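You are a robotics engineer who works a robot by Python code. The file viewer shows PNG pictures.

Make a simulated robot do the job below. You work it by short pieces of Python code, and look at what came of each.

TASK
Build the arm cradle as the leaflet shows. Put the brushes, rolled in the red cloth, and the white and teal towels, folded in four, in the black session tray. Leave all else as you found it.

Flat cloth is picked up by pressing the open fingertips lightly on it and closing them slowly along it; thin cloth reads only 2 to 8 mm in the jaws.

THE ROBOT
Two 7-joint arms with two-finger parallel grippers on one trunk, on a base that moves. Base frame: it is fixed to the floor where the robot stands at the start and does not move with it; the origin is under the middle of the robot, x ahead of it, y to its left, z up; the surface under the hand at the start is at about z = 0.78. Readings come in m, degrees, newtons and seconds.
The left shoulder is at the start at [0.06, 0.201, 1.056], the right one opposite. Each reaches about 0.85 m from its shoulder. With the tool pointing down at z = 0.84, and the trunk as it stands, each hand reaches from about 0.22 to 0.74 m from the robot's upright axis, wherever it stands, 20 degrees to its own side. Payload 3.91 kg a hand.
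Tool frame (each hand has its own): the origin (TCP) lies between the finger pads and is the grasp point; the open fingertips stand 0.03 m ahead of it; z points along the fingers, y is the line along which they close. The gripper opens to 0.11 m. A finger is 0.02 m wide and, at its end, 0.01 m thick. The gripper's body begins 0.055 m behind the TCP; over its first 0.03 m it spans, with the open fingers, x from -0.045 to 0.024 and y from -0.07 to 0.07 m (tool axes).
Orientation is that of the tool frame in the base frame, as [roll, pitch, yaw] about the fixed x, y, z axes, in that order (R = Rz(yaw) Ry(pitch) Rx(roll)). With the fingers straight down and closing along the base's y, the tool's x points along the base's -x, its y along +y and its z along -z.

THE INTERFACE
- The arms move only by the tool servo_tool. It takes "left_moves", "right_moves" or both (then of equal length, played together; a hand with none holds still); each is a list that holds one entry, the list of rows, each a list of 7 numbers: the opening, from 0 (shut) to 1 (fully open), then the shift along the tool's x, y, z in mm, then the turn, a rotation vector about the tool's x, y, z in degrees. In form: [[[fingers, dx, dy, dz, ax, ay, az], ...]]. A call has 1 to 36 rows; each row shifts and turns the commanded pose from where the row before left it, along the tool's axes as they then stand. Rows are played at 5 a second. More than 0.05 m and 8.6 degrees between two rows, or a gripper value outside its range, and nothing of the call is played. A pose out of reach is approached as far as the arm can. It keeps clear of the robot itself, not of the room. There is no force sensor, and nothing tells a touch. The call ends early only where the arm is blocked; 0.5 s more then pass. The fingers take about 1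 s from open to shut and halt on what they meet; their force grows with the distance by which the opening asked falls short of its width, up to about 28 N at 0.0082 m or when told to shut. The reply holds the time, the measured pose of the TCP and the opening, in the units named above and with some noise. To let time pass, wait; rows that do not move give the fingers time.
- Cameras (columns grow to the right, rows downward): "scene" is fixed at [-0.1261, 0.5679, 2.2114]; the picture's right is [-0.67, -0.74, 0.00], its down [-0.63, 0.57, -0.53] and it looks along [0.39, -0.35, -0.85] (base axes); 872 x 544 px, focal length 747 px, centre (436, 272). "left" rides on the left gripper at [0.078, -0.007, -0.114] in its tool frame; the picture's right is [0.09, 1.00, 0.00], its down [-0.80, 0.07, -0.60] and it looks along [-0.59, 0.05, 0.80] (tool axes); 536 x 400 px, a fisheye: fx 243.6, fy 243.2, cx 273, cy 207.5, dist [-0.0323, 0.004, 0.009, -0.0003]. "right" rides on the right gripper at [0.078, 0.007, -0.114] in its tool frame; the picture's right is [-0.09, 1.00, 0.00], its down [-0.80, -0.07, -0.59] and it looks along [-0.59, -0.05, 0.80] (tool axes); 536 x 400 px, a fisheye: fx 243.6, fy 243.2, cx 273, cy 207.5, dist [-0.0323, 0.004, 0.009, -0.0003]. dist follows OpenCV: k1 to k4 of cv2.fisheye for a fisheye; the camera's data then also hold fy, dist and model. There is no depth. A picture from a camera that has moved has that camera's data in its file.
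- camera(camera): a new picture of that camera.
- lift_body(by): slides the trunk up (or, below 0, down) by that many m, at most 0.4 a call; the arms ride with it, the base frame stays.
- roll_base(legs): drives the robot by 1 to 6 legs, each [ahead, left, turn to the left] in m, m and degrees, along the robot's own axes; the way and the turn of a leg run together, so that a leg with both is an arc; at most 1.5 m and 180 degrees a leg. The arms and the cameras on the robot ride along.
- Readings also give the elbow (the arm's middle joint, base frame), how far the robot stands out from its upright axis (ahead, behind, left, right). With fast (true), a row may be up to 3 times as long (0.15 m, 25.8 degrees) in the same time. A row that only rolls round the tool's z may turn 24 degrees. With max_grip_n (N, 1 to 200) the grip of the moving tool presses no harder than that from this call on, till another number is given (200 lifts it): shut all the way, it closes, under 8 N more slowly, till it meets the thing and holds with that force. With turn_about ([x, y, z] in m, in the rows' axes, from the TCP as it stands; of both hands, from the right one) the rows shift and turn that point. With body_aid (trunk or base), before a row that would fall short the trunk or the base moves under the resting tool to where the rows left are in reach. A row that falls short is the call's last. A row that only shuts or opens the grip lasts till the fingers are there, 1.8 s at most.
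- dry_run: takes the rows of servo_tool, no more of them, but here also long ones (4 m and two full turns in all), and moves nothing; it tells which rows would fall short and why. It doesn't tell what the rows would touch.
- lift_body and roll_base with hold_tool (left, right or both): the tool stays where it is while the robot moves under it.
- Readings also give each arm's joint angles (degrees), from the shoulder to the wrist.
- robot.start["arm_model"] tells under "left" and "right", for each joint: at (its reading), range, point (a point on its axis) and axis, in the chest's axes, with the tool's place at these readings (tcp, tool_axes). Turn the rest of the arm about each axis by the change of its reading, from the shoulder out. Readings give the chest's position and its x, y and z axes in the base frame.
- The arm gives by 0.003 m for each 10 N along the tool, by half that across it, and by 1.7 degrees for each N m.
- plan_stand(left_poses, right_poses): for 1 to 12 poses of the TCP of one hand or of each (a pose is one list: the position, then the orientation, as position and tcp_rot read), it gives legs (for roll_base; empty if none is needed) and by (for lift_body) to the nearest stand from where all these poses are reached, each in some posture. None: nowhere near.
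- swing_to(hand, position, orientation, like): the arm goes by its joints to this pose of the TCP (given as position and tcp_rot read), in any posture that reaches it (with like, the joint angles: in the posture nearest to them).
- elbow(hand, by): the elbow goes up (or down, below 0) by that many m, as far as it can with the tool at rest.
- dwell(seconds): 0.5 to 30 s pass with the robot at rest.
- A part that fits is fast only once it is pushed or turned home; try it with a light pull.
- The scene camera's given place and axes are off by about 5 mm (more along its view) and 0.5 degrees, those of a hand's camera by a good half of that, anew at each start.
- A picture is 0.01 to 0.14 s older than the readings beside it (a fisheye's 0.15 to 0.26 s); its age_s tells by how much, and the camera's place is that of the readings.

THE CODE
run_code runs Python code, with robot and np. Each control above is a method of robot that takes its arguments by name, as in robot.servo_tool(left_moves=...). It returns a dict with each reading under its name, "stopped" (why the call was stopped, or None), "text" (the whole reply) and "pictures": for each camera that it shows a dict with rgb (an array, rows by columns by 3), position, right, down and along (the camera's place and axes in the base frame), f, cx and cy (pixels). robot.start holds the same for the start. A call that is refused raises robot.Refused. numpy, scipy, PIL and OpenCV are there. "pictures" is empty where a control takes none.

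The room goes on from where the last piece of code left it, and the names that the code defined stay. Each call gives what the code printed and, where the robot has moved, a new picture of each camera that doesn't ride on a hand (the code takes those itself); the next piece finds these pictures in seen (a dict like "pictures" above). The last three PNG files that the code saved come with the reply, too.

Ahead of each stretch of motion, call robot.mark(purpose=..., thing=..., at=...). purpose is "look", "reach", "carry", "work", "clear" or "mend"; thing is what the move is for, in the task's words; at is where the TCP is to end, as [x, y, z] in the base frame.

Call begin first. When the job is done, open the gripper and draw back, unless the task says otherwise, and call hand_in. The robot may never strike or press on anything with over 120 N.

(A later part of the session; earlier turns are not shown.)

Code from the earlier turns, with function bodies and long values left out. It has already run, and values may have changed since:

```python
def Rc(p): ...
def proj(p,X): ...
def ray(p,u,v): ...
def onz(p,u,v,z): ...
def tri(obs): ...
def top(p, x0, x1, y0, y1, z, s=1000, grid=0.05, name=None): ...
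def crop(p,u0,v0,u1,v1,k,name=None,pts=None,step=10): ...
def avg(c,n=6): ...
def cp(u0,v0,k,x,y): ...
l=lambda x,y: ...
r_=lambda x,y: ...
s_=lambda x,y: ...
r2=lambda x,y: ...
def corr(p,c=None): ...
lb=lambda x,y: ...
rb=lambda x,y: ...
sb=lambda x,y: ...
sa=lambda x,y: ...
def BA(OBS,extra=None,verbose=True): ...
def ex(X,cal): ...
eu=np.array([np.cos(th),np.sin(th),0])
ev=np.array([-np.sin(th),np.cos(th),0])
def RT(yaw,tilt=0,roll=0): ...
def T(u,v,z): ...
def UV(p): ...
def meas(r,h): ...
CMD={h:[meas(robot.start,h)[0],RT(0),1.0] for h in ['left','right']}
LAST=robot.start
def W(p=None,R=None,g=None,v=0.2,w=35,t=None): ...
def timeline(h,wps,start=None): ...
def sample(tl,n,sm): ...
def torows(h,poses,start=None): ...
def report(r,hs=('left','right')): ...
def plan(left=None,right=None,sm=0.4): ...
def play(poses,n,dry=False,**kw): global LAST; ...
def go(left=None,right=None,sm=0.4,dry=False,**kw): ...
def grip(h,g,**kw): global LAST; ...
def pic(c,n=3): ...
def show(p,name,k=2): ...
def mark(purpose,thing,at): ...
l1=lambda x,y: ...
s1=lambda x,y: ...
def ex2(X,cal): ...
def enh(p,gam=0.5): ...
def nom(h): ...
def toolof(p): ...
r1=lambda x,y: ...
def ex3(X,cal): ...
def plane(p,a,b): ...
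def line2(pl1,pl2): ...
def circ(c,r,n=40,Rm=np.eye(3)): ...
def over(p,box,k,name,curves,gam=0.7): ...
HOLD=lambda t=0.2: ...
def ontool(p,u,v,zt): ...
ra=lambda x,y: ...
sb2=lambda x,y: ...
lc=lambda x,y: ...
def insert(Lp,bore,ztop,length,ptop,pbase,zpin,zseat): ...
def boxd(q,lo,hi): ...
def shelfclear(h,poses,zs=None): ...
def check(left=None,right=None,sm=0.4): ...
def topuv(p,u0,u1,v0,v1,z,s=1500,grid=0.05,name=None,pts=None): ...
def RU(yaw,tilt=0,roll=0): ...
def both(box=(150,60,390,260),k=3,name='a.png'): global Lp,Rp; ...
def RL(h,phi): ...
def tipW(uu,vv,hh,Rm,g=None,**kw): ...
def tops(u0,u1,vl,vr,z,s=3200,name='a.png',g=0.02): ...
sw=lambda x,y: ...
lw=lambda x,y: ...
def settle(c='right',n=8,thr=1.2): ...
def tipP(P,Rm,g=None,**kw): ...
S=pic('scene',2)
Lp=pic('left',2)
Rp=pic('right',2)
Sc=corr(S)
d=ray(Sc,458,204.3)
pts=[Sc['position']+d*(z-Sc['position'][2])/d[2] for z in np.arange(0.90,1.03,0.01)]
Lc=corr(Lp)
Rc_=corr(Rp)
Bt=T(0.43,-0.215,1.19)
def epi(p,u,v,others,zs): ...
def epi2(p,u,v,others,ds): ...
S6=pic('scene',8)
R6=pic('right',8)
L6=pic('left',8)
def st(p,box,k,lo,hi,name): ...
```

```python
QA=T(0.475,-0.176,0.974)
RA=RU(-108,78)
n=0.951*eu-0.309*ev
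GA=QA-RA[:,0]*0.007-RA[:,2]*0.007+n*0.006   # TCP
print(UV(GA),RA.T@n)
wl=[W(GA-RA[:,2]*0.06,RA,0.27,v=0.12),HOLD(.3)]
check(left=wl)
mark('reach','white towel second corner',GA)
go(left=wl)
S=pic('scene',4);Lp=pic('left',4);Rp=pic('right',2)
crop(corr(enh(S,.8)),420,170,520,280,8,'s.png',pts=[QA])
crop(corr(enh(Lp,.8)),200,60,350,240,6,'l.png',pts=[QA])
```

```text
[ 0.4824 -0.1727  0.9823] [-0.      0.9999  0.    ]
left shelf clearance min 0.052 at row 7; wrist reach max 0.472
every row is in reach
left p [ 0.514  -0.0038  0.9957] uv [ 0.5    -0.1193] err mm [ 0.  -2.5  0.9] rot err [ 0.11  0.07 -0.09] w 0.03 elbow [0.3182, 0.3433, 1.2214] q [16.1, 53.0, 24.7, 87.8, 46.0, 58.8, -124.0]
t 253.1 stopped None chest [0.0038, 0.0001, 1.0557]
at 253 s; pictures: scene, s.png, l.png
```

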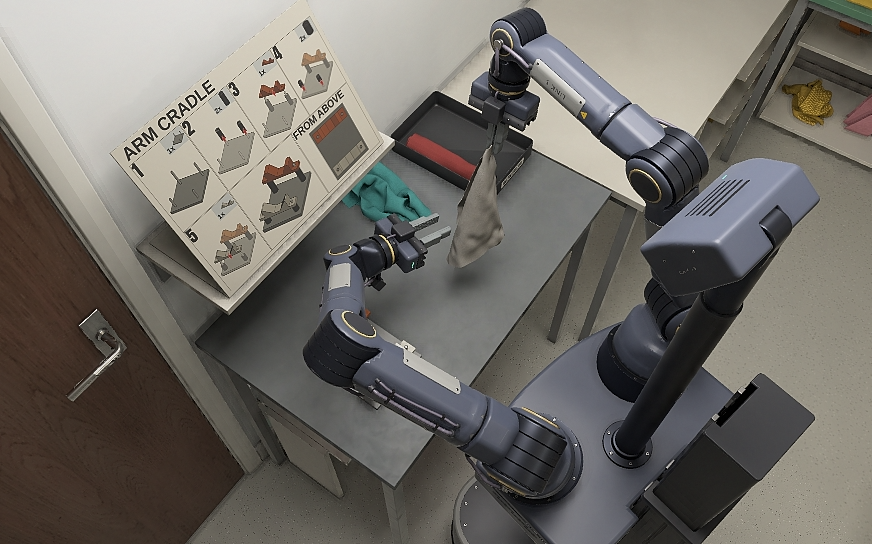

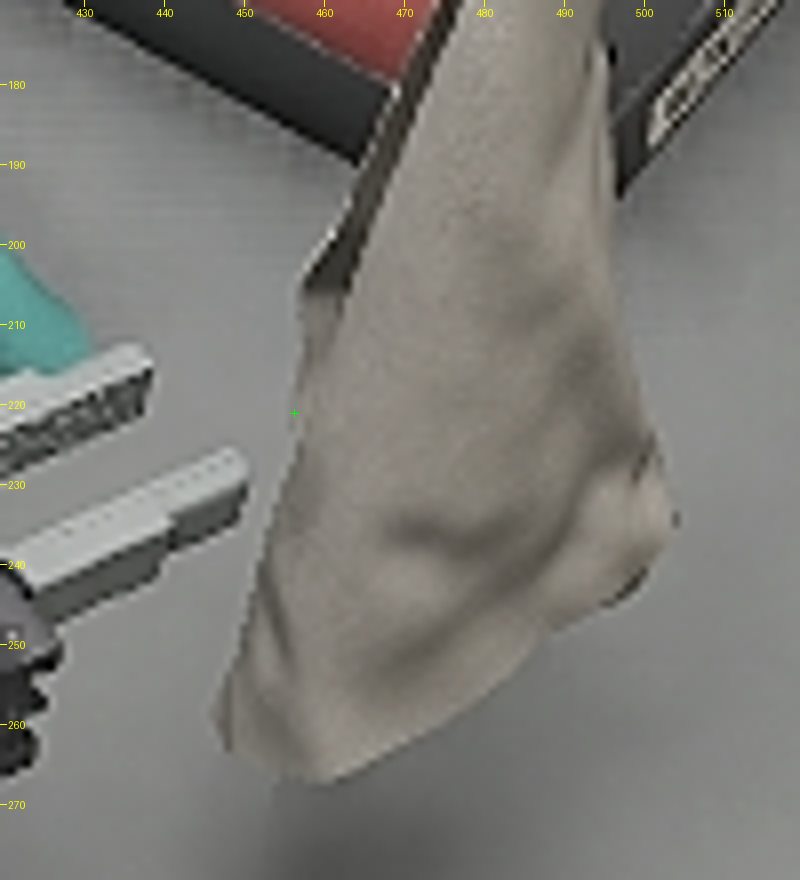

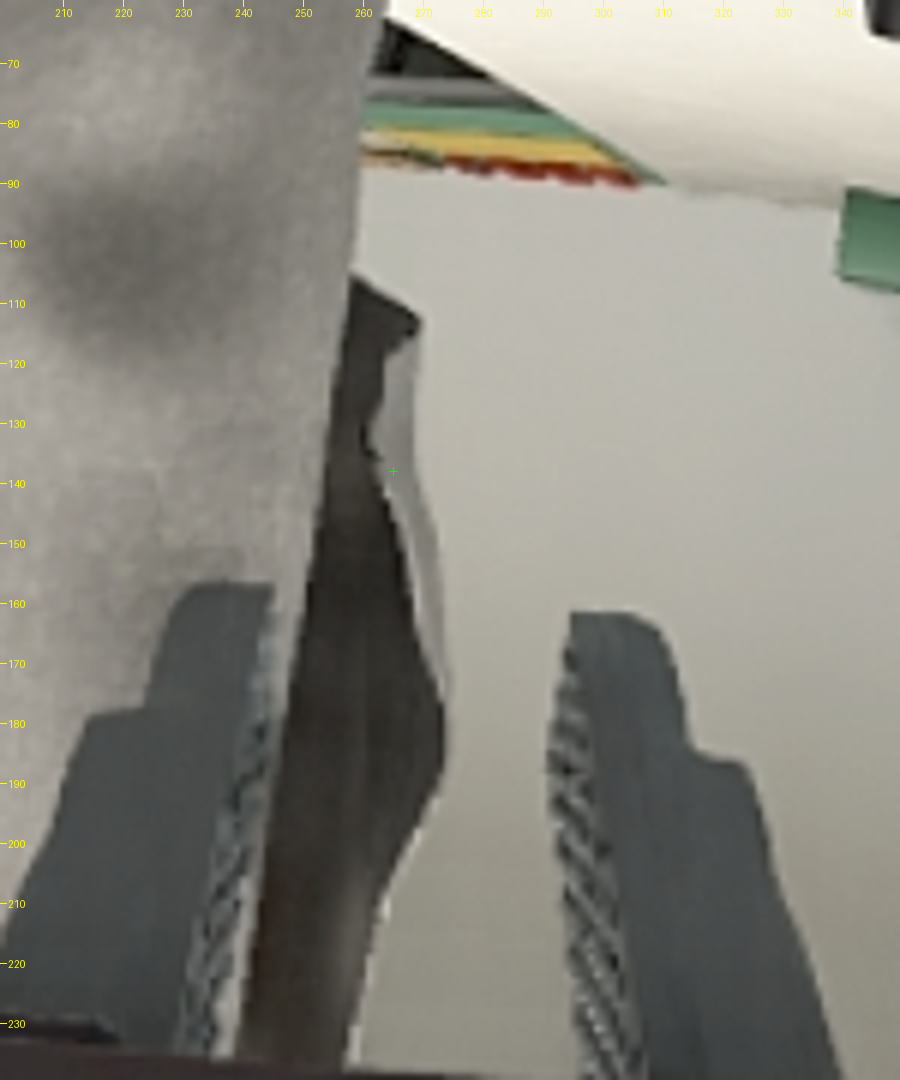

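```python
L7=corr(Lp);L6c=corr(L6);S7=corr(S)
pT,RTl=CMD['left'][0],CMD['left'][1]
def rep(nm,o):
    X,e=tri(o);print(nm,np.round(UV(X),4),[x.tolist() for x in e],round(np.linalg.norm(X-Bt),3),'tool',np.round(RA.T@(X-GA)*1000,1)); return X
rep('corner',[(L7,261,131),(L6c,303,146)])
rep('corner2',[(L7,261,131),(L6c,297,144)])
rep('p269',[(L7,269,113),(L6c,303,146)])
rep('p264',[(L7,264,118),(L6c,297,144)])
rep('kink',[(L7,273.5,185),(S7,457.5,204.5)])
rep('kink2',[(L7,273,178),(S7,457.5,206)])
print('ray corner')
d=ray(L7,261,131)
for s in np.arange(0.16,0.27,0.01):
    q=L7['position']+d*s; print(np.round(UV(q),3),np.round(proj(L6c,q),1),np.round(proj(S7,q),1),np.round(RA.T@(q-GA)*1000,1),round(np.linalg.norm(q-Bt),3))
print('fold')
d=ray(L7,254,131)
for s in np.arange(0.13,0.24,0.01):
    q=L7['position']+d*s; print(np.round(UV(q),3),np.round(proj(L6c,q),1),np.round(proj(S7,q),1),np.round(RA.T@(q-GA)*1000,1))
show(Lp,'l.png')
```

```text
corner [ 0.4738 -0.1716  0.971 ] [[1.0, 3.7], [-0.6, -2.2]] 0.227 tool [10.7 -8.5  3.9]
corner2 [ 0.4683 -0.1849  0.9704] [[0.2, 0.8], [-0.1, -0.5]] 0.225 tool [ 8.3 -9.6 18.1]
p269 [ 0.4751 -0.1864  0.9636] [[1.5, 11.3], [-0.8, -6.8]] 0.233 tool [15.1 -2.6 18.8]
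p264 [ 0.4682 -0.194   0.9649] [[1.3, 6.5], [-0.7, -4.0]] 0.229 tool [11.9 -6.9 27.7]
kink [ 0.4814 -0.1869  1.0145] [[-0.8, -0.5], [-0.3, -0.3]] 0.185 tool [-34.4   3.5   6.8]
kink2 [ 0.4809 -0.1873  1.0087] [[-0.1, -0.1], [-0.1, -0.0]] 0.19 tool [-28.8   3.1   8.5]
ray corner
[ 0.481 -0.148  0.965] [312.  138.7] [445.9 231.5] [ 21.5  -8.9 -19.5] 0.24
[ 0.478 -0.157  0.966] [307.9 139.9] [449.8 228.9] [ 18.3  -9.1 -10. ] 0.236
[ 0.475 -0.166  0.968] [303.9 141. ] [453.7 226.2] [15.1 -9.4 -0.5] 0.232
[ 0.471 -0.176  0.969] [300.2 142.1] [457.6 223.6] [12.  -9.6  9. ] 0.228
[ 0.468 -0.185  0.97 ] [296.7 143.1] [461.5 221. ] [ 8.8 -9.8 18.5] 0.225
[ 0.465 -0.195  0.971] [293.3 144.1] [465.4 218.4] [  5.6 -10.1  28. ] 0.223
[ 0.461 -0.204  0.972] [290.2 145. ] [469.3 215.8] [  2.4 -10.3  37.4] 0.22
[ 0.458 -0.213  0.973] [287.1 145.9] [473.2 213.2] [ -0.7 -10.6  46.9] 0.219
[ 0.455 -0.223  0.974] [284.3 146.8] [477.1 210.6] [ -3.9 -10.8  56.4] 0.217
[ 0.451 -0.232  0.976] [281.6 147.6] [480.9 208. ] [ -7.1 -11.1  65.9] 0.216
[ 0.448 -0.241  0.977] [279.  148.4] [484.8 205.4] [-10.2 -11.3  75.4] 0.216
[ 0.445 -0.251  0.978] [276.5 149.1] [488.6 202.9] [-13.4 -11.6  84.8] 0.216
fold
[ 0.488 -0.118  0.962] [323.3 134.6] [435.  240.7] [ 30.8 -11.8 -48.1]
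[ 0.484 -0.128  0.963] [318.2 135.9] [439.  238.1] [ 27.6 -12.3 -38.6]
[ 0.481 -0.137  0.964] [313.4 137.2] [443.1 235.5] [ 24.4 -12.9 -29.2]
[ 0.477 -0.146  0.966] [308.8 138.5] [447.1 232.9] [ 21.2 -13.4 -19.7]
[ 0.473 -0.155  0.967] [304.5 139.7] [451.2 230.4] [ 18.  -13.9 -10.3]
[ 0.47  -0.165  0.968] [300.4 140.8] [455.2 227.8] [ 14.9 -14.4  -0.8]
[ 0.466 -0.174  0.969] [296.6 141.9] [459.2 225.3] [ 11.7 -15.    8.7]
[ 0.463 -0.183  0.97 ] [292.9 142.9] [463.2 222.7] [  8.5 -15.5  18.1]
[ 0.459 -0.192  0.971] [289.5 143.9] [467.1 220.2] [  5.3 -16.   27.6]
[ 0.456 -0.202  0.973] [286.2 144.8] [471.1 217.7] [  2.1 -16.6  37.1]
[ 0.452 -0.211  0.974] [283.1 145.7] [475.1 215.2] [ -1.1 -17.1  46.5]
at 253 s; pictures: l.png
```

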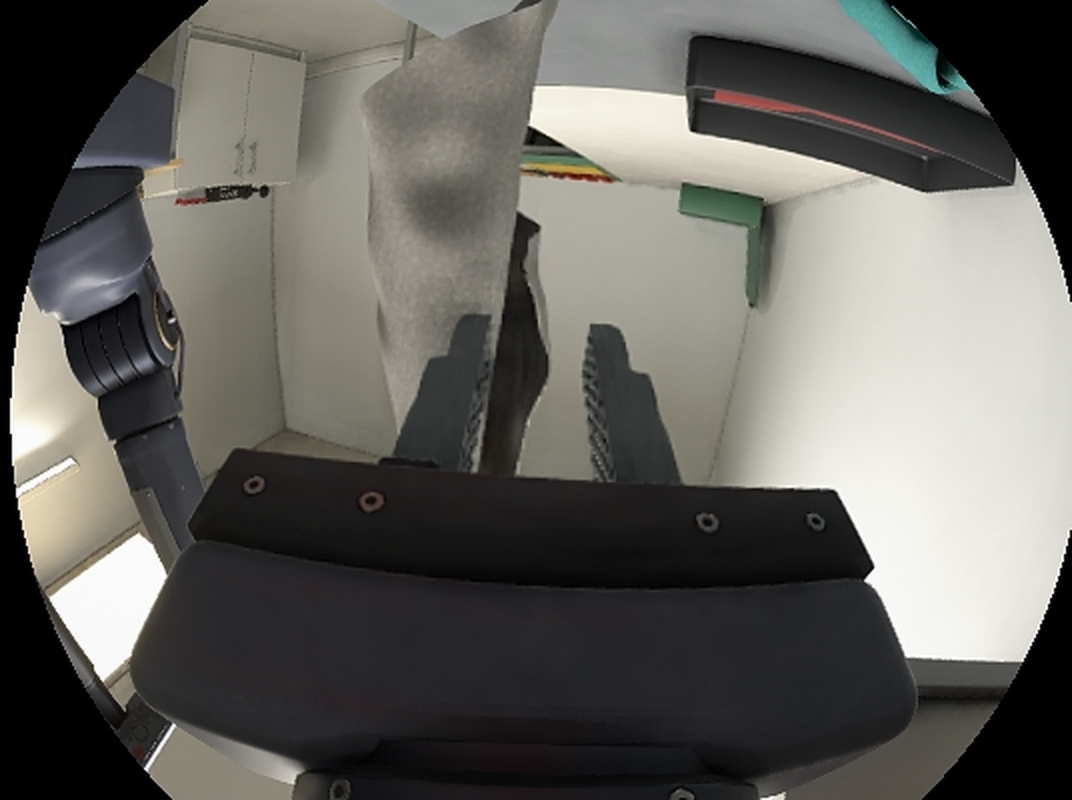

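```python
def match(pA,uv,pB,poly,ds):
    d=ray(pA,*uv);best=None;poly=np.array(poly,float)
    for s in ds:
        q=pA['position']+d*s;x=proj(pB,q)
        dd=min(np.linalg.norm(x-(a+(b-a)*np.clip((x-a)@(b-a)/((b-a)@(b-a)),0,1))) for a,b in zip(poly[:-1],poly[1:]))
        if best is None or dd<best[0]: best=(dd,q,x)
    return best
foldS=[(477,172),(470,188),(463,206),(458,222),(454,235),(447,258)]
edgeS=[(476,170),(470,180),(463,195),(457.3,204.5),(457.5,215)]
for uv in [(240,230),(243,205),(247,182),(251,158),(254,131)]:
    dd,q,x=match(L7,uv,S7,foldS,np.arange(0.12,0.3,0.001)); print('fold',uv,round(dd,1),np.round(UV(q),3),np.round(RA.T@(q-GA)*1000,1))
for uv in [(258,232),(263,210),(268,200),(273.5,187),(274,170),(273,155),(270,140)]:
    dd,q,x=match(L7,uv,S7,edgeS,np.arange(0.12,0.3,0.001)); print('edge',uv,round(dd,1),np.round(UV(q),3),np.round(RA.T@(q-GA)*1000,1))
R7=corr(Rp)
for uv in [(269,113),(264,118),(258,105)]:
    d=ray(L7,*uv);print(uv)
    for s in np.arange(0.2,0.30,0.02):
        q=L7['position']+d*s; print(np.round(UV(q),3),np.round(proj(L6c,q),1),np.round(proj(R7,q),1),np.round(RA.T@(q-GA)*1000,1),round(np.linalg.norm(q-Bt),3))
crop(enh(Rp,.9),210,45,320,185,6,'r.png',step=10)
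pm,Rm_=toolof(L7); print(np.round(RA.T@(pm-GA)*1000,1))
```

```text
fold (240, 230) 0.0 [ 0.457 -0.177  1.06 ] [-79.  -23.   -4.2]
fold (243, 205) 0.1 [ 0.46  -0.174  1.033] [-51.  -20.6  -3. ]
fold (247, 182) 0.1 [ 0.464 -0.173  1.011] [-29.3 -18.   -0.5]
fold (251, 158) 0.1 [ 0.466 -0.171  0.99 ] [ -8.5 -15.7   1.6]
fold (254, 131) 0.1 [ 0.469 -0.167  0.968] [ 13.9 -14.6   2.1]
edge (258, 232) 0.0 [ 0.468 -0.198  1.07 ] [-92.1  -6.4   9.3]
edge (263, 210) 0.0 [ 0.473 -0.191  1.042] [-62.8  -3.1   7.6]
edge (268, 200) 0.0 [ 0.476 -0.193  1.032] [-53.4   0.8  10.6]
edge (273.5, 187) 0.0 [ 0.481 -0.193  1.019] [-40.    4.6  12. ]
edge (274, 170) 0.1 [ 0.481 -0.188  1.002] [-22.3   3.5  10.6]
edge (273, 155) 0.1 [ 0.479 -0.187  0.989] [-9.4  1.5 12.5]
edge (270, 140) 2.3 [ 0.476 -0.187  0.977] [ 2.3 -2.  16.2]
(269, 113)
[ 0.473 -0.188  0.955] [300.7 132.5] [245.2 101. ] [23.6 -4.6 22.9] 0.241
[ 0.466 -0.207  0.955] [294.4 133.9] [247.3  89.7] [18.7 -4.6 42.3] 0.238
[ 0.46  -0.226  0.956] [288.7 135.2] [249.5  78. ] [13.8 -4.5 61.6] 0.236
[ 0.454 -0.245  0.957] [283.6 136.4] [251.9  66. ] [ 9.  -4.5 81. ] 0.236
[ 0.448 -0.264  0.957] [279.  137.5] [254.4  53.7] [  4.1  -4.5 100.4] 0.238
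(264, 118)
[ 0.469 -0.187  0.959] [298.1 135.4] [247.3 102.5] [19.3 -8.3 21.7] 0.236
[ 0.463 -0.205  0.96 ] [291.6 136.9] [249.7  91.2] [14.  -8.6 41. ] 0.232
[ 0.456 -0.224  0.961] [285.8 138.3] [252.2  79.5] [ 8.7 -9.  60.3] 0.23
[ 0.45  -0.243  0.962] [280.6 139.7] [254.9  67.5] [ 3.4 -9.3 79.5] 0.23
[ 0.443 -0.262  0.964] [275.8 140.9] [257.8  55.1] [-1.9 -9.6 98.8] 0.232
(258, 105)
[ 0.464 -0.185  0.948] [294.8 127.3] [251.3 100.7] [ 29.5 -14.   24. ] 0.246
[ 0.457 -0.204  0.949] [288.2 128.5] [254.1  89.5] [ 25.2 -14.9  43.5] 0.243
[ 0.45  -0.222  0.949] [282.3 129.6] [257.1  78. ] [ 20.9 -15.8  63.1] 0.242
[ 0.443 -0.241  0.949] [276.9 130.7] [260.3  66.3] [ 16.6 -16.7  82.6] 0.243
[ 0.436 -0.26   0.949] [272.  131.7] [263.6  54.4] [ 12.4 -17.6 102.1] 0.245
[ -5.6   1.6 -57. ]
at 253 s; pictures: r.png
```

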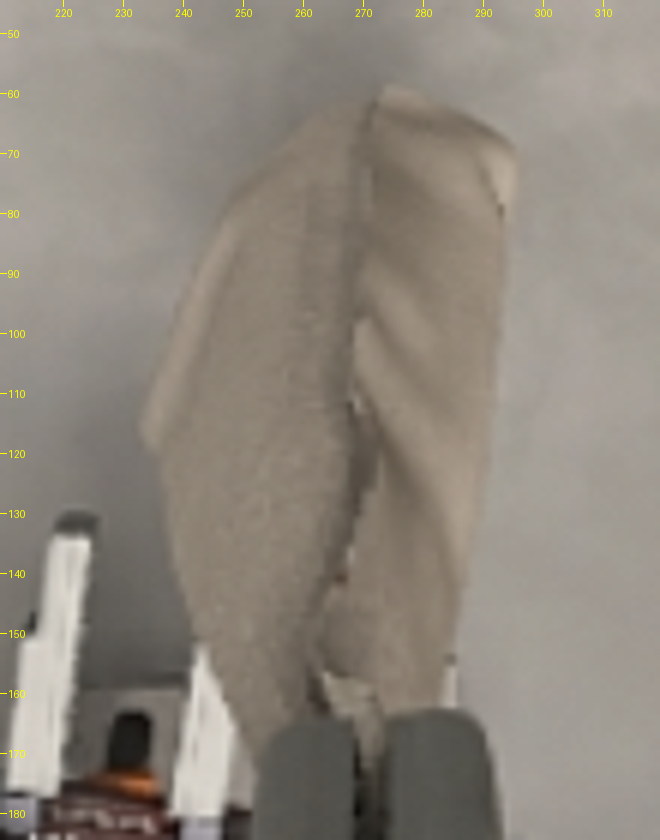

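```python
tp=lambda x,y,z: GA+RA@np.array([x,y,z])/1000
wl=[W(tp(-27,2,-38),RA,0.14,t=0.9),W(tp(-28,2,5),RA,v=0.05),HOLD(.3)]
go(left=wl,sm=0.3)
S=pic('scene',4);Lp=pic('left',4);Rp=pic('right',2)
crop(corr(enh(S,.8)),420,170,520,280,8,'s.png')
crop(corr(enh(Lp,.7)),200,40,350,240,5,'l.png')
crop(enh(Rp,.9),190,45,320,185,6,'r.png',step=10)
```

```text
left p [ 0.5098 -0.0733  1.0101] uv [ 0.4802 -0.1861] err mm [-0.1 -2.7  1.4] rot err [-0.18  0.24  0.12] w 0.0152 elbow [0.335, 0.3092, 1.2195] q [9.5, 55.5, 27.7, 87.4, 48.8, 50.7, -122.1]
t 255.6 stopped None chest [0.0039, -0.0001, 1.0557]
at 256 s; pictures: scene, s.png, l.png, r.png
```

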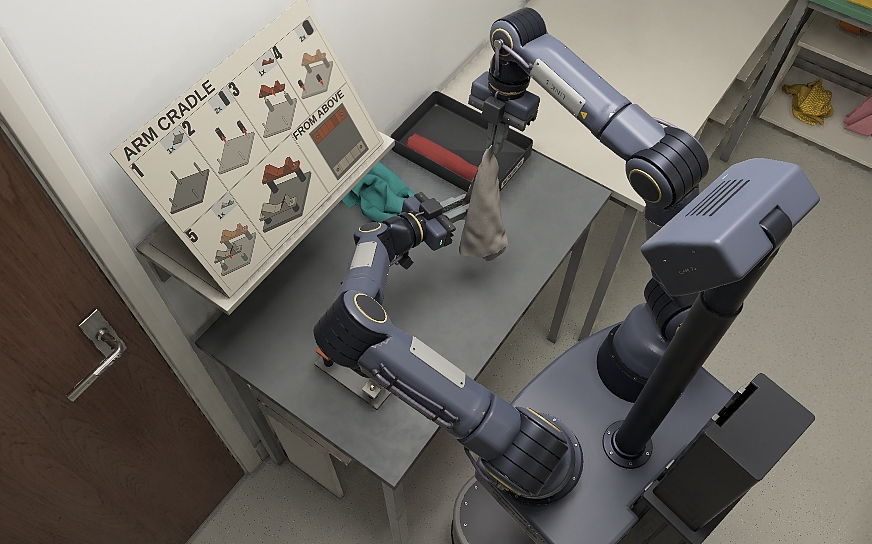

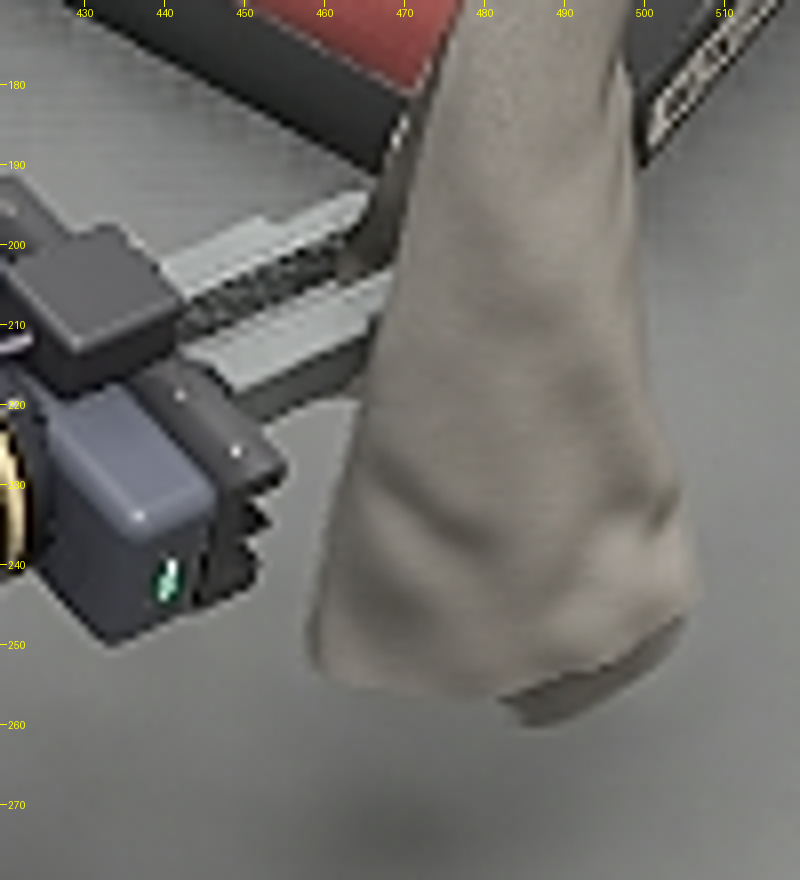

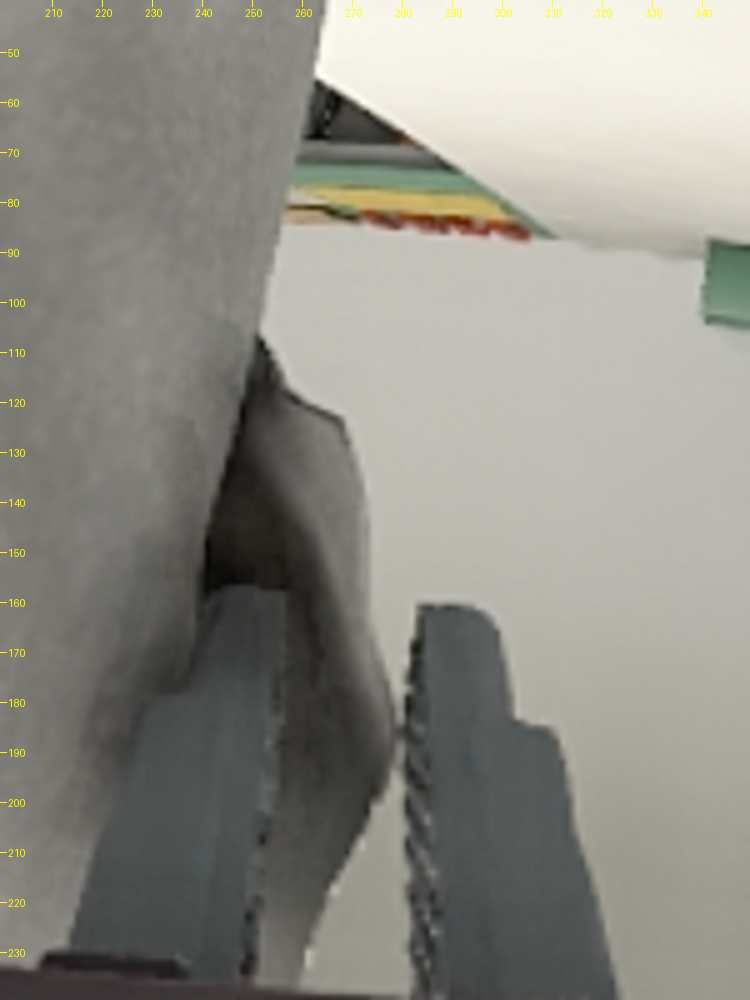

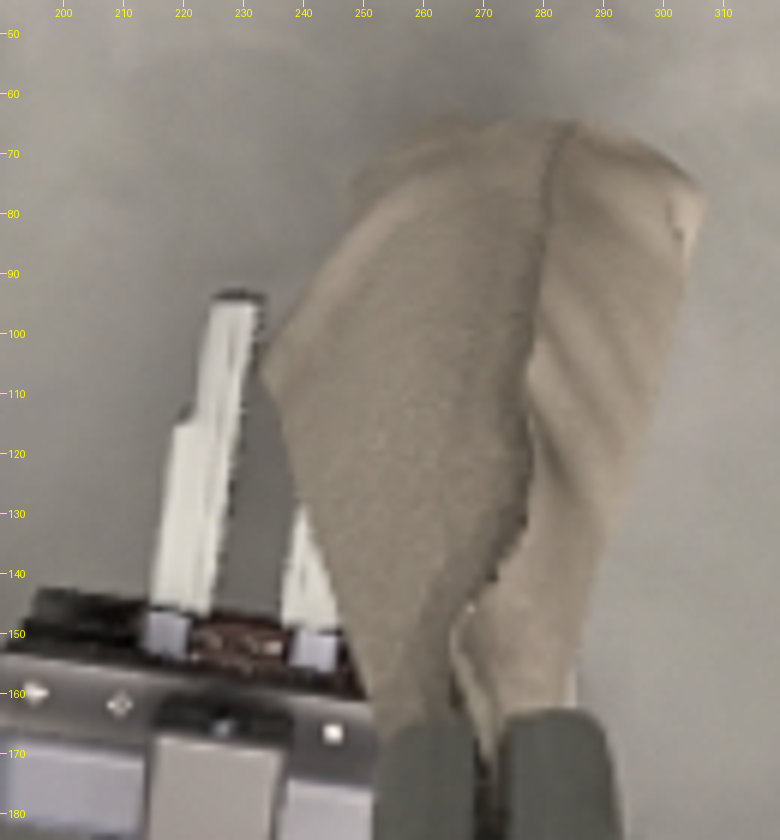

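```python
L8=corr(Lp);S8=corr(S);R8=corr(Rp)
Pt=np.array(LAST['left']['position']) if 'left' in LAST else None
def rep(nm,o):
    X,e=tri(o);print(nm,np.round(UV(X),4),[x.tolist() for x in e],round(np.linalg.norm(X-Bt),3),'tool',np.round(RA.T@(X-GA)*1000,1)); return X
K=rep('kink',[(L8,278.5,190),(R8,233,106),(S8,461.5,203)])
K=rep('kink',[(L8,278.5,190),(R8,233,106)])
for uv in [(273,140),(268,123),(256,117),(251,107)]:
    d=ray(L8,*uv);print(uv)
    for s in np.arange(0.12,0.21,0.01):
        q=L8['position']+d*s; print(np.round(UV(q),3),np.round(proj(S8,q),1),np.round(proj(R8,q),1),np.round(RA.T@(q-GA)*1000,1),round(np.linalg.norm(q-Bt),3),round(np.linalg.norm(q-K),3))
```

```text
kink [ 0.4812 -0.2007  1.0089] [[-0.3, -4.2], [1.3, 1.5], [-0.5, -1.5]] 0.189 tool [-31.6   7.5  20.8]
kink [ 0.4812 -0.2047  1.0131] [[0.8, 0.2], [0.4, -0.0]] 0.184 tool [-36.5   8.8  23.7]
(273, 140)
[ 0.482 -0.178  0.978] [454.2 217.8] [239. 113.] [3.3 1.1 6.4] 0.222 0.044
[ 0.479 -0.188  0.979] [458.  214.9] [239.6 107.5] [-0.2  1.5 15.7] 0.218 0.038
[ 0.476 -0.197  0.981] [461.7 212. ] [240.3 101.9] [-3.7  1.8 25.1] 0.215 0.034
[ 0.474 -0.207  0.982] [465.4 209.2] [241.   96.2] [-7.2  2.1 34.4] 0.212 0.032
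[ 0.471 -0.216  0.984] [469.1 206.3] [241.8  90.3] [-10.8   2.5  43.8] 0.21 0.033
[ 0.468 -0.226  0.985] [472.8 203.4] [242.6  84.2] [-14.3   2.8  53.1] 0.209 0.037
[ 0.465 -0.235  0.987] [476.5 200.6] [243.4  78.1] [-17.8   3.2  62.5] 0.207 0.043
[ 0.463 -0.245  0.988] [480.1 197.7] [244.3  71.8] [-21.3   3.5  71.8] 0.207 0.051
[ 0.46  -0.254  0.99 ] [483.8 194.9] [245.2  65.3] [-24.8   3.8  81.2] 0.206 0.059
(268, 123)
[ 0.478 -0.178  0.97 ] [455.5 220.9] [241.7 110.6] [11.1 -2.   9. ] 0.229 0.051
[ 0.475 -0.188  0.97 ] [459.3 218.3] [242.6 105.1] [ 8.2 -1.9 18.6] 0.226 0.046
[ 0.472 -0.197  0.971] [463.1 215.7] [243.5  99.4] [ 5.4 -1.9 28.2] 0.224 0.043
[ 0.469 -0.207  0.972] [466.9 213. ] [244.5  93.6] [ 2.5 -1.8 37.8] 0.222 0.043
[ 0.466 -0.216  0.973] [470.7 210.4] [245.5  87.6] [-0.4 -1.7 47.4] 0.22 0.044
[ 0.463 -0.226  0.974] [474.4 207.8] [246.6  81.6] [-3.3 -1.6 56.9] 0.219 0.048
[ 0.46  -0.235  0.974] [478.2 205.3] [247.7  75.4] [-6.1 -1.6 66.5] 0.219 0.054
[ 0.457 -0.245  0.975] [481.9 202.7] [248.8  69.2] [-9.  -1.5 76.1] 0.218 0.06
[ 0.454 -0.254  0.976] [485.6 200.1] [250.   62.8] [-11.9  -1.4  85.7] 0.219 0.067
(256, 117)
[ 0.473 -0.177  0.967] [457.3 223.5] [245.7 110.5] [13.6 -8.1  9.7] 0.23 0.055
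[ 0.469 -0.186  0.968] [461.2 221.1] [247. 105.] [10.9 -8.5 19.3] 0.228 0.051
[ 0.466 -0.195  0.968] [465.2 218.7] [248.3  99.4] [ 8.2 -8.9 28.9] 0.225 0.048
[ 0.462 -0.205  0.969] [469.1 216.3] [249.7  93.6] [ 5.6 -9.3 38.5] 0.224 0.048
[ 0.459 -0.214  0.969] [473.  213.9] [251.2  87.7] [ 2.9 -9.8 48.2] 0.222 0.05
[ 0.455 -0.223  0.97 ] [477.  211.5] [252.6  81.8] [  0.2 -10.2  57.8] 0.222 0.054
[ 0.452 -0.233  0.971] [480.9 209.1] [254.2  75.7] [ -2.4 -10.6  67.4] 0.221 0.059
[ 0.448 -0.242  0.971] [484.7 206.8] [255.8  69.6] [ -5.1 -11.   77.1] 0.221 0.065
[ 0.445 -0.251  0.972] [488.6 204.4] [257.4  63.3] [ -7.8 -11.5  86.7] 0.222 0.072
(251, 107)
[ 0.47  -0.176  0.962] [458.1 225.8] [247.7 109.6] [ 18.3 -10.9  10.7] 0.235 0.06
[ 0.466 -0.185  0.962] [462.1 223.6] [249.2 104.1] [ 16.  -11.5  20.4] 0.232 0.056
[ 0.463 -0.194  0.963] [466.1 221.3] [250.7  98.4] [ 13.7 -12.2  30.1] 0.231 0.055
[ 0.459 -0.204  0.963] [470.1 219.1] [252.3  92.7] [ 11.5 -12.8  39.8] 0.229 0.055
[ 0.455 -0.213  0.963] [474.1 216.9] [253.9  86.9] [  9.2 -13.5  49.6] 0.228 0.057
[ 0.451 -0.222  0.963] [478.  214.7] [255.6  80.9] [  6.9 -14.2  59.3] 0.228 0.061
[ 0.448 -0.231  0.963] [482.  212.5] [257.3  74.9] [  4.7 -14.8  69. ] 0.228 0.066
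[ 0.444 -0.241  0.964] [485.9 210.3] [259.1  68.9] [  2.4 -15.5  78.7] 0.228 0.072
[ 0.44  -0.25   0.964] [489.8 208.2] [260.9  62.8] [  0.1 -16.1  88.4] 0.229 0.078
at 256 s; pictures: none, as the robot has not moved
```

```python
wl=[W(tp(-3,1,15),RA,v=0.04),HOLD(.3)]
go(left=wl,sm=0.3)
S=pic('scene',4);Lp=pic('left',4);Rp=pic('right',2)
crop(corr(enh(S,.8)),420,170,520,280,8,'s.png')
crop(corr(enh(Lp,.7)),200,80,350,240,6,'l.png')
crop(enh(Rp,.9),190,45,320,185,6,'r.png',step=10)
```

```text
left p [ 0.5065 -0.0772  0.9836] uv [ 0.4762 -0.1892] err mm [-2.  -2.1  1.5] rot err [-0.18  0.24  0.12] w 0.0152 elbow [0.3429, 0.307, 1.205] q [9.5, 58.5, 26.6, 87.6, 49.9, 49.7, -125.9]
t 257.7 stopped None chest [0.0039, -0.0001, 1.0558]
at 258 s; pictures: scene, s.png, l.png, r.png
```

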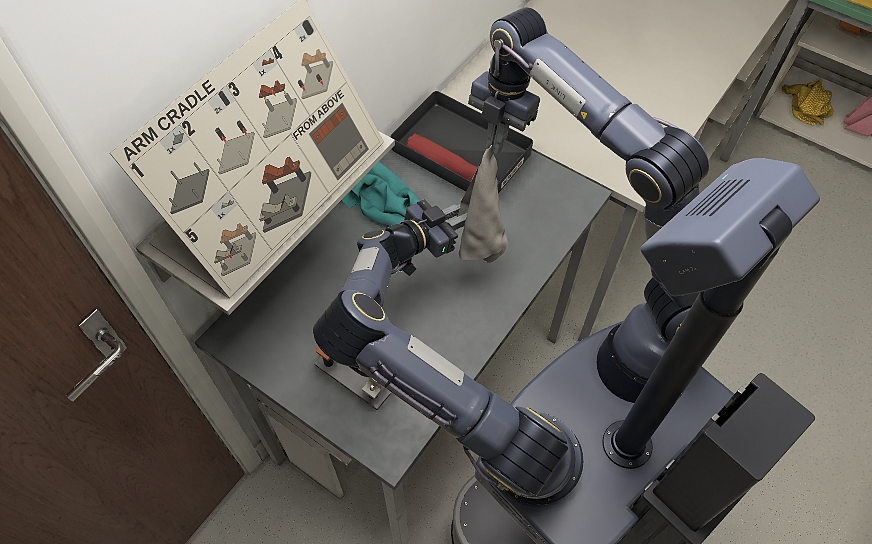

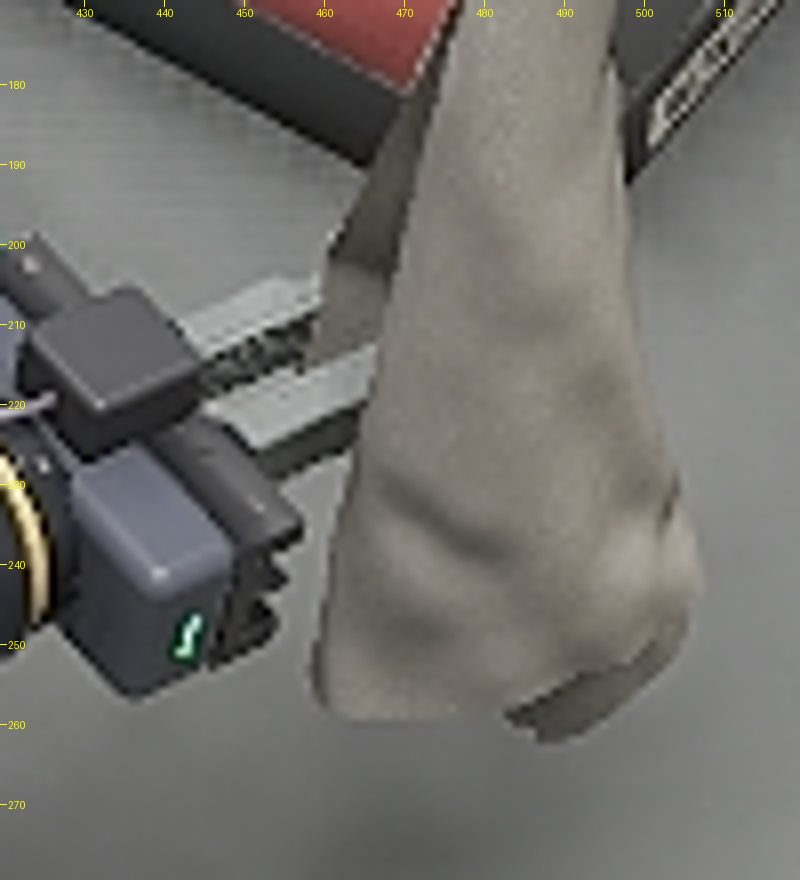

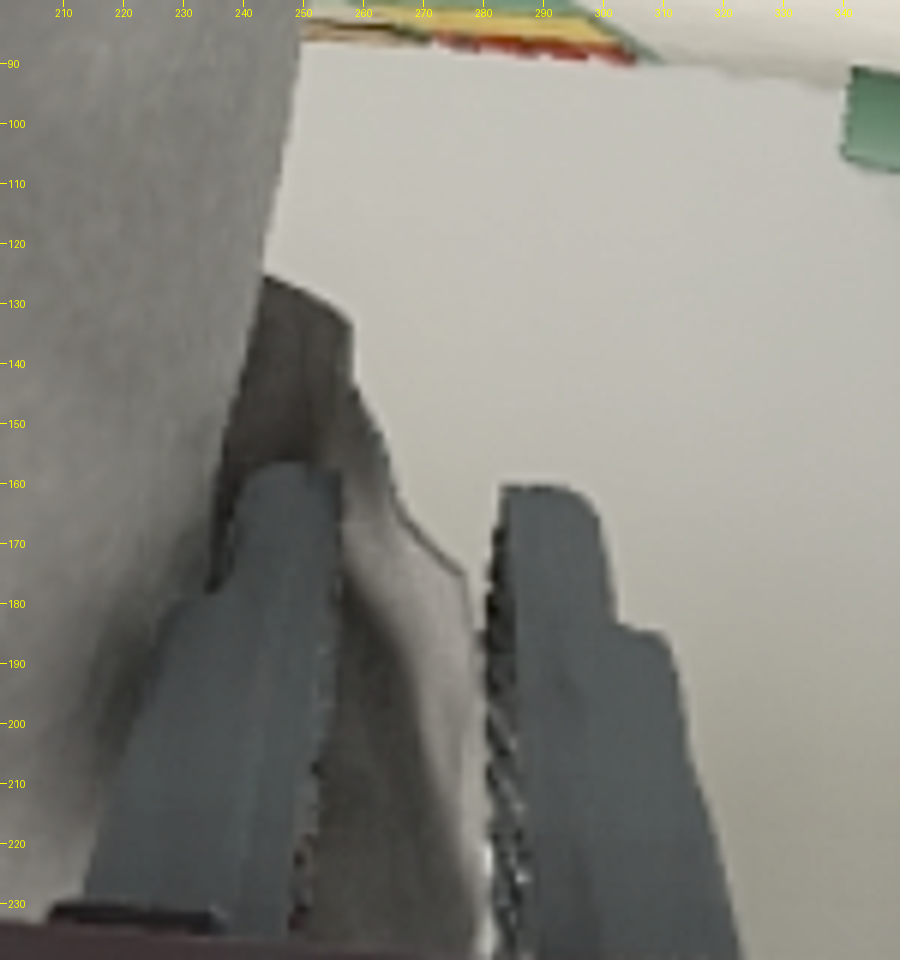

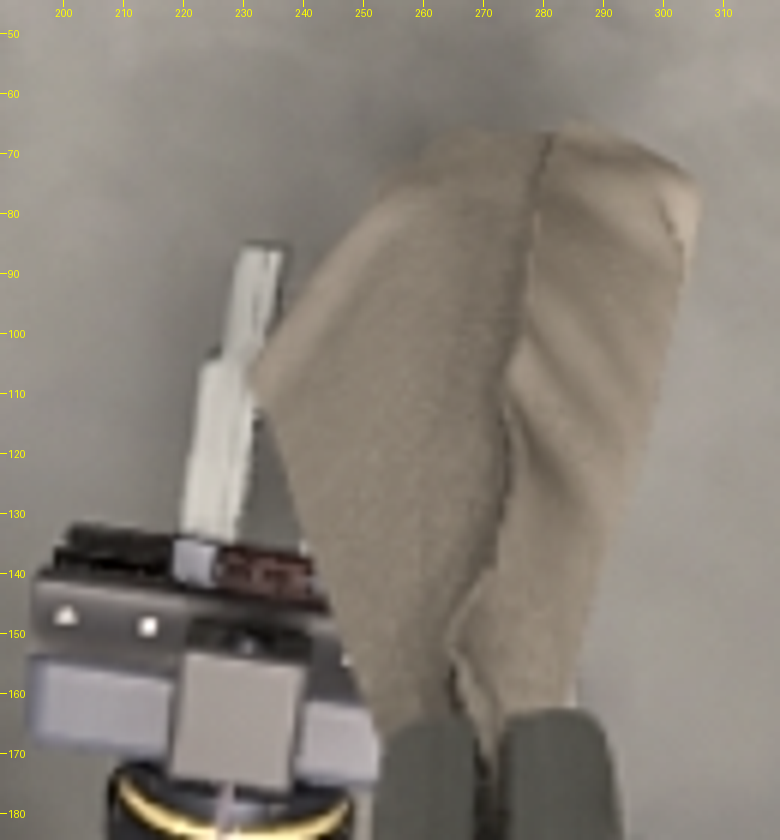

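```python
r=grip('left',0.0,max_grip_n=15)
wl=[W(T(0.43,-0.11,1.035),RU(-98,45),t=1.4),W(T(0.36,-0.082,1.115),RU(-90,12),t=1.4),HOLD(.3)]
wr=[W(T(0.395,-0.27,1.18),RU(90,6),t=1.4),W(T(0.36,-0.318,1.115),RU(90,3),t=1.4),HOLD(.3)]
check(left=wl,right=wr)
both((200,80,350,240),4,'a.png')
```

```text
left p [ 0.5065 -0.0769  0.9834] uv [ 0.4762 -0.1889] err mm [-2.  -1.8  1.3] rot err [0.1  0.05 0.31] w 0.0022 elbow [0.3429, 0.3064, 1.2073] q [9.4, 58.3, 26.5, 87.7, 49.7, 49.6, -125.8]
t 258.9 stopped None chest [0.0039, -0.0001, 1.0558]
left shelf clearance min 0.066 at row 2; wrist reach max 0.469
right shelf clearance min 0.114 at row 0; wrist reach max 0.554
every row is in reach
at 260 s; pictures: scene, a.png
```

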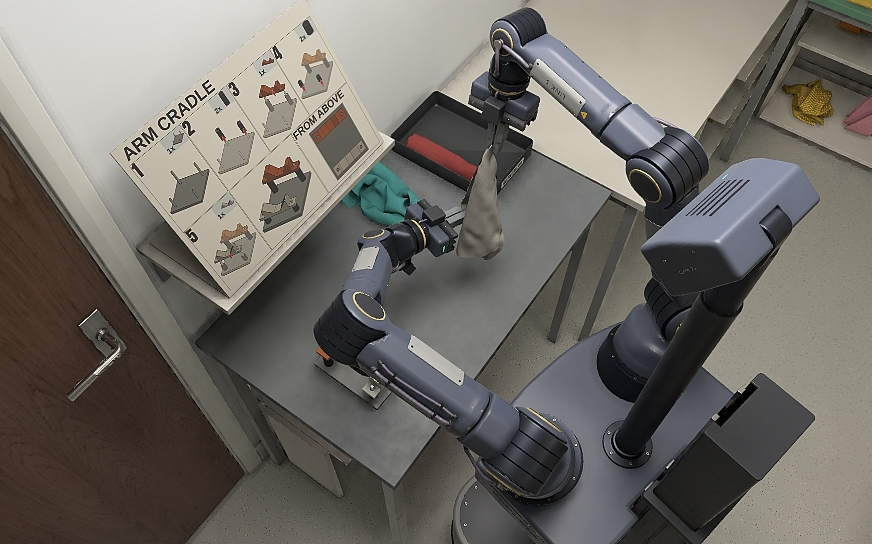

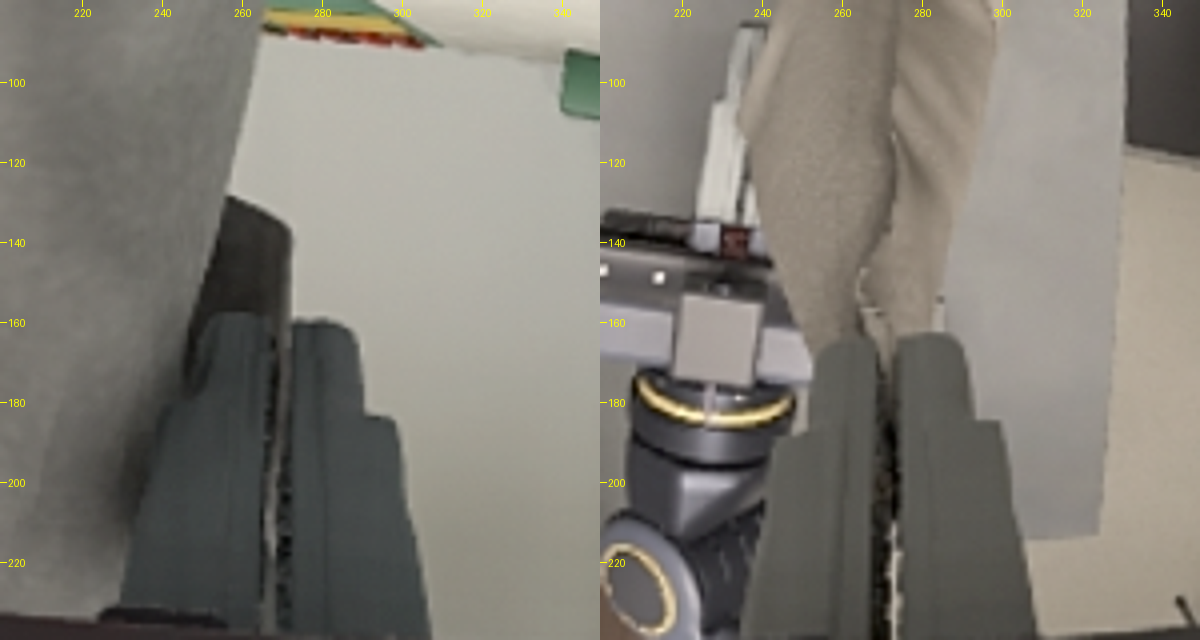

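```python
mark('work','white towel',T(0.36,-0.2,1.115))
go(left=wl,right=wr)
settle()
S=pic('scene',3); crop(enh(S,.9),400,110,640,350,4,'s.png',step=20)
Lp=pic('left',2); Rp=pic('right',2)
show(Lp,'l.png'); show(Rp,'r.png')
```

```text
left p [ 0.3687 -0.0004  1.1173] uv [ 0.3592 -0.0833] err mm [-0.5 -1.5  2.3] rot err [-0.19 -0.04 -0.1 ] w 0.0022 elbow [0.1334, 0.251, 1.3827] q [-42.8, 17.0, -4.8, 98.1, -7.2, 67.9, -36.5]
right p [ 0.422  -0.2297  1.1137] uv [ 0.3595 -0.3187] err mm [-0.3 -0.8 -1.3] rot err [-0.02  0.1  -0.19] w 0.0019 elbow [0.1645, -0.0657, 1.3453] q [-65.1, 47.9, -100.7, 92.6, -147.4, -87.0, 42.9]
t 263.3 stopped None chest [0.0023, -0.0002, 1.0556]
settle 3 0
at 266 s; pictures: scene, s.png, l.png, r.png
```

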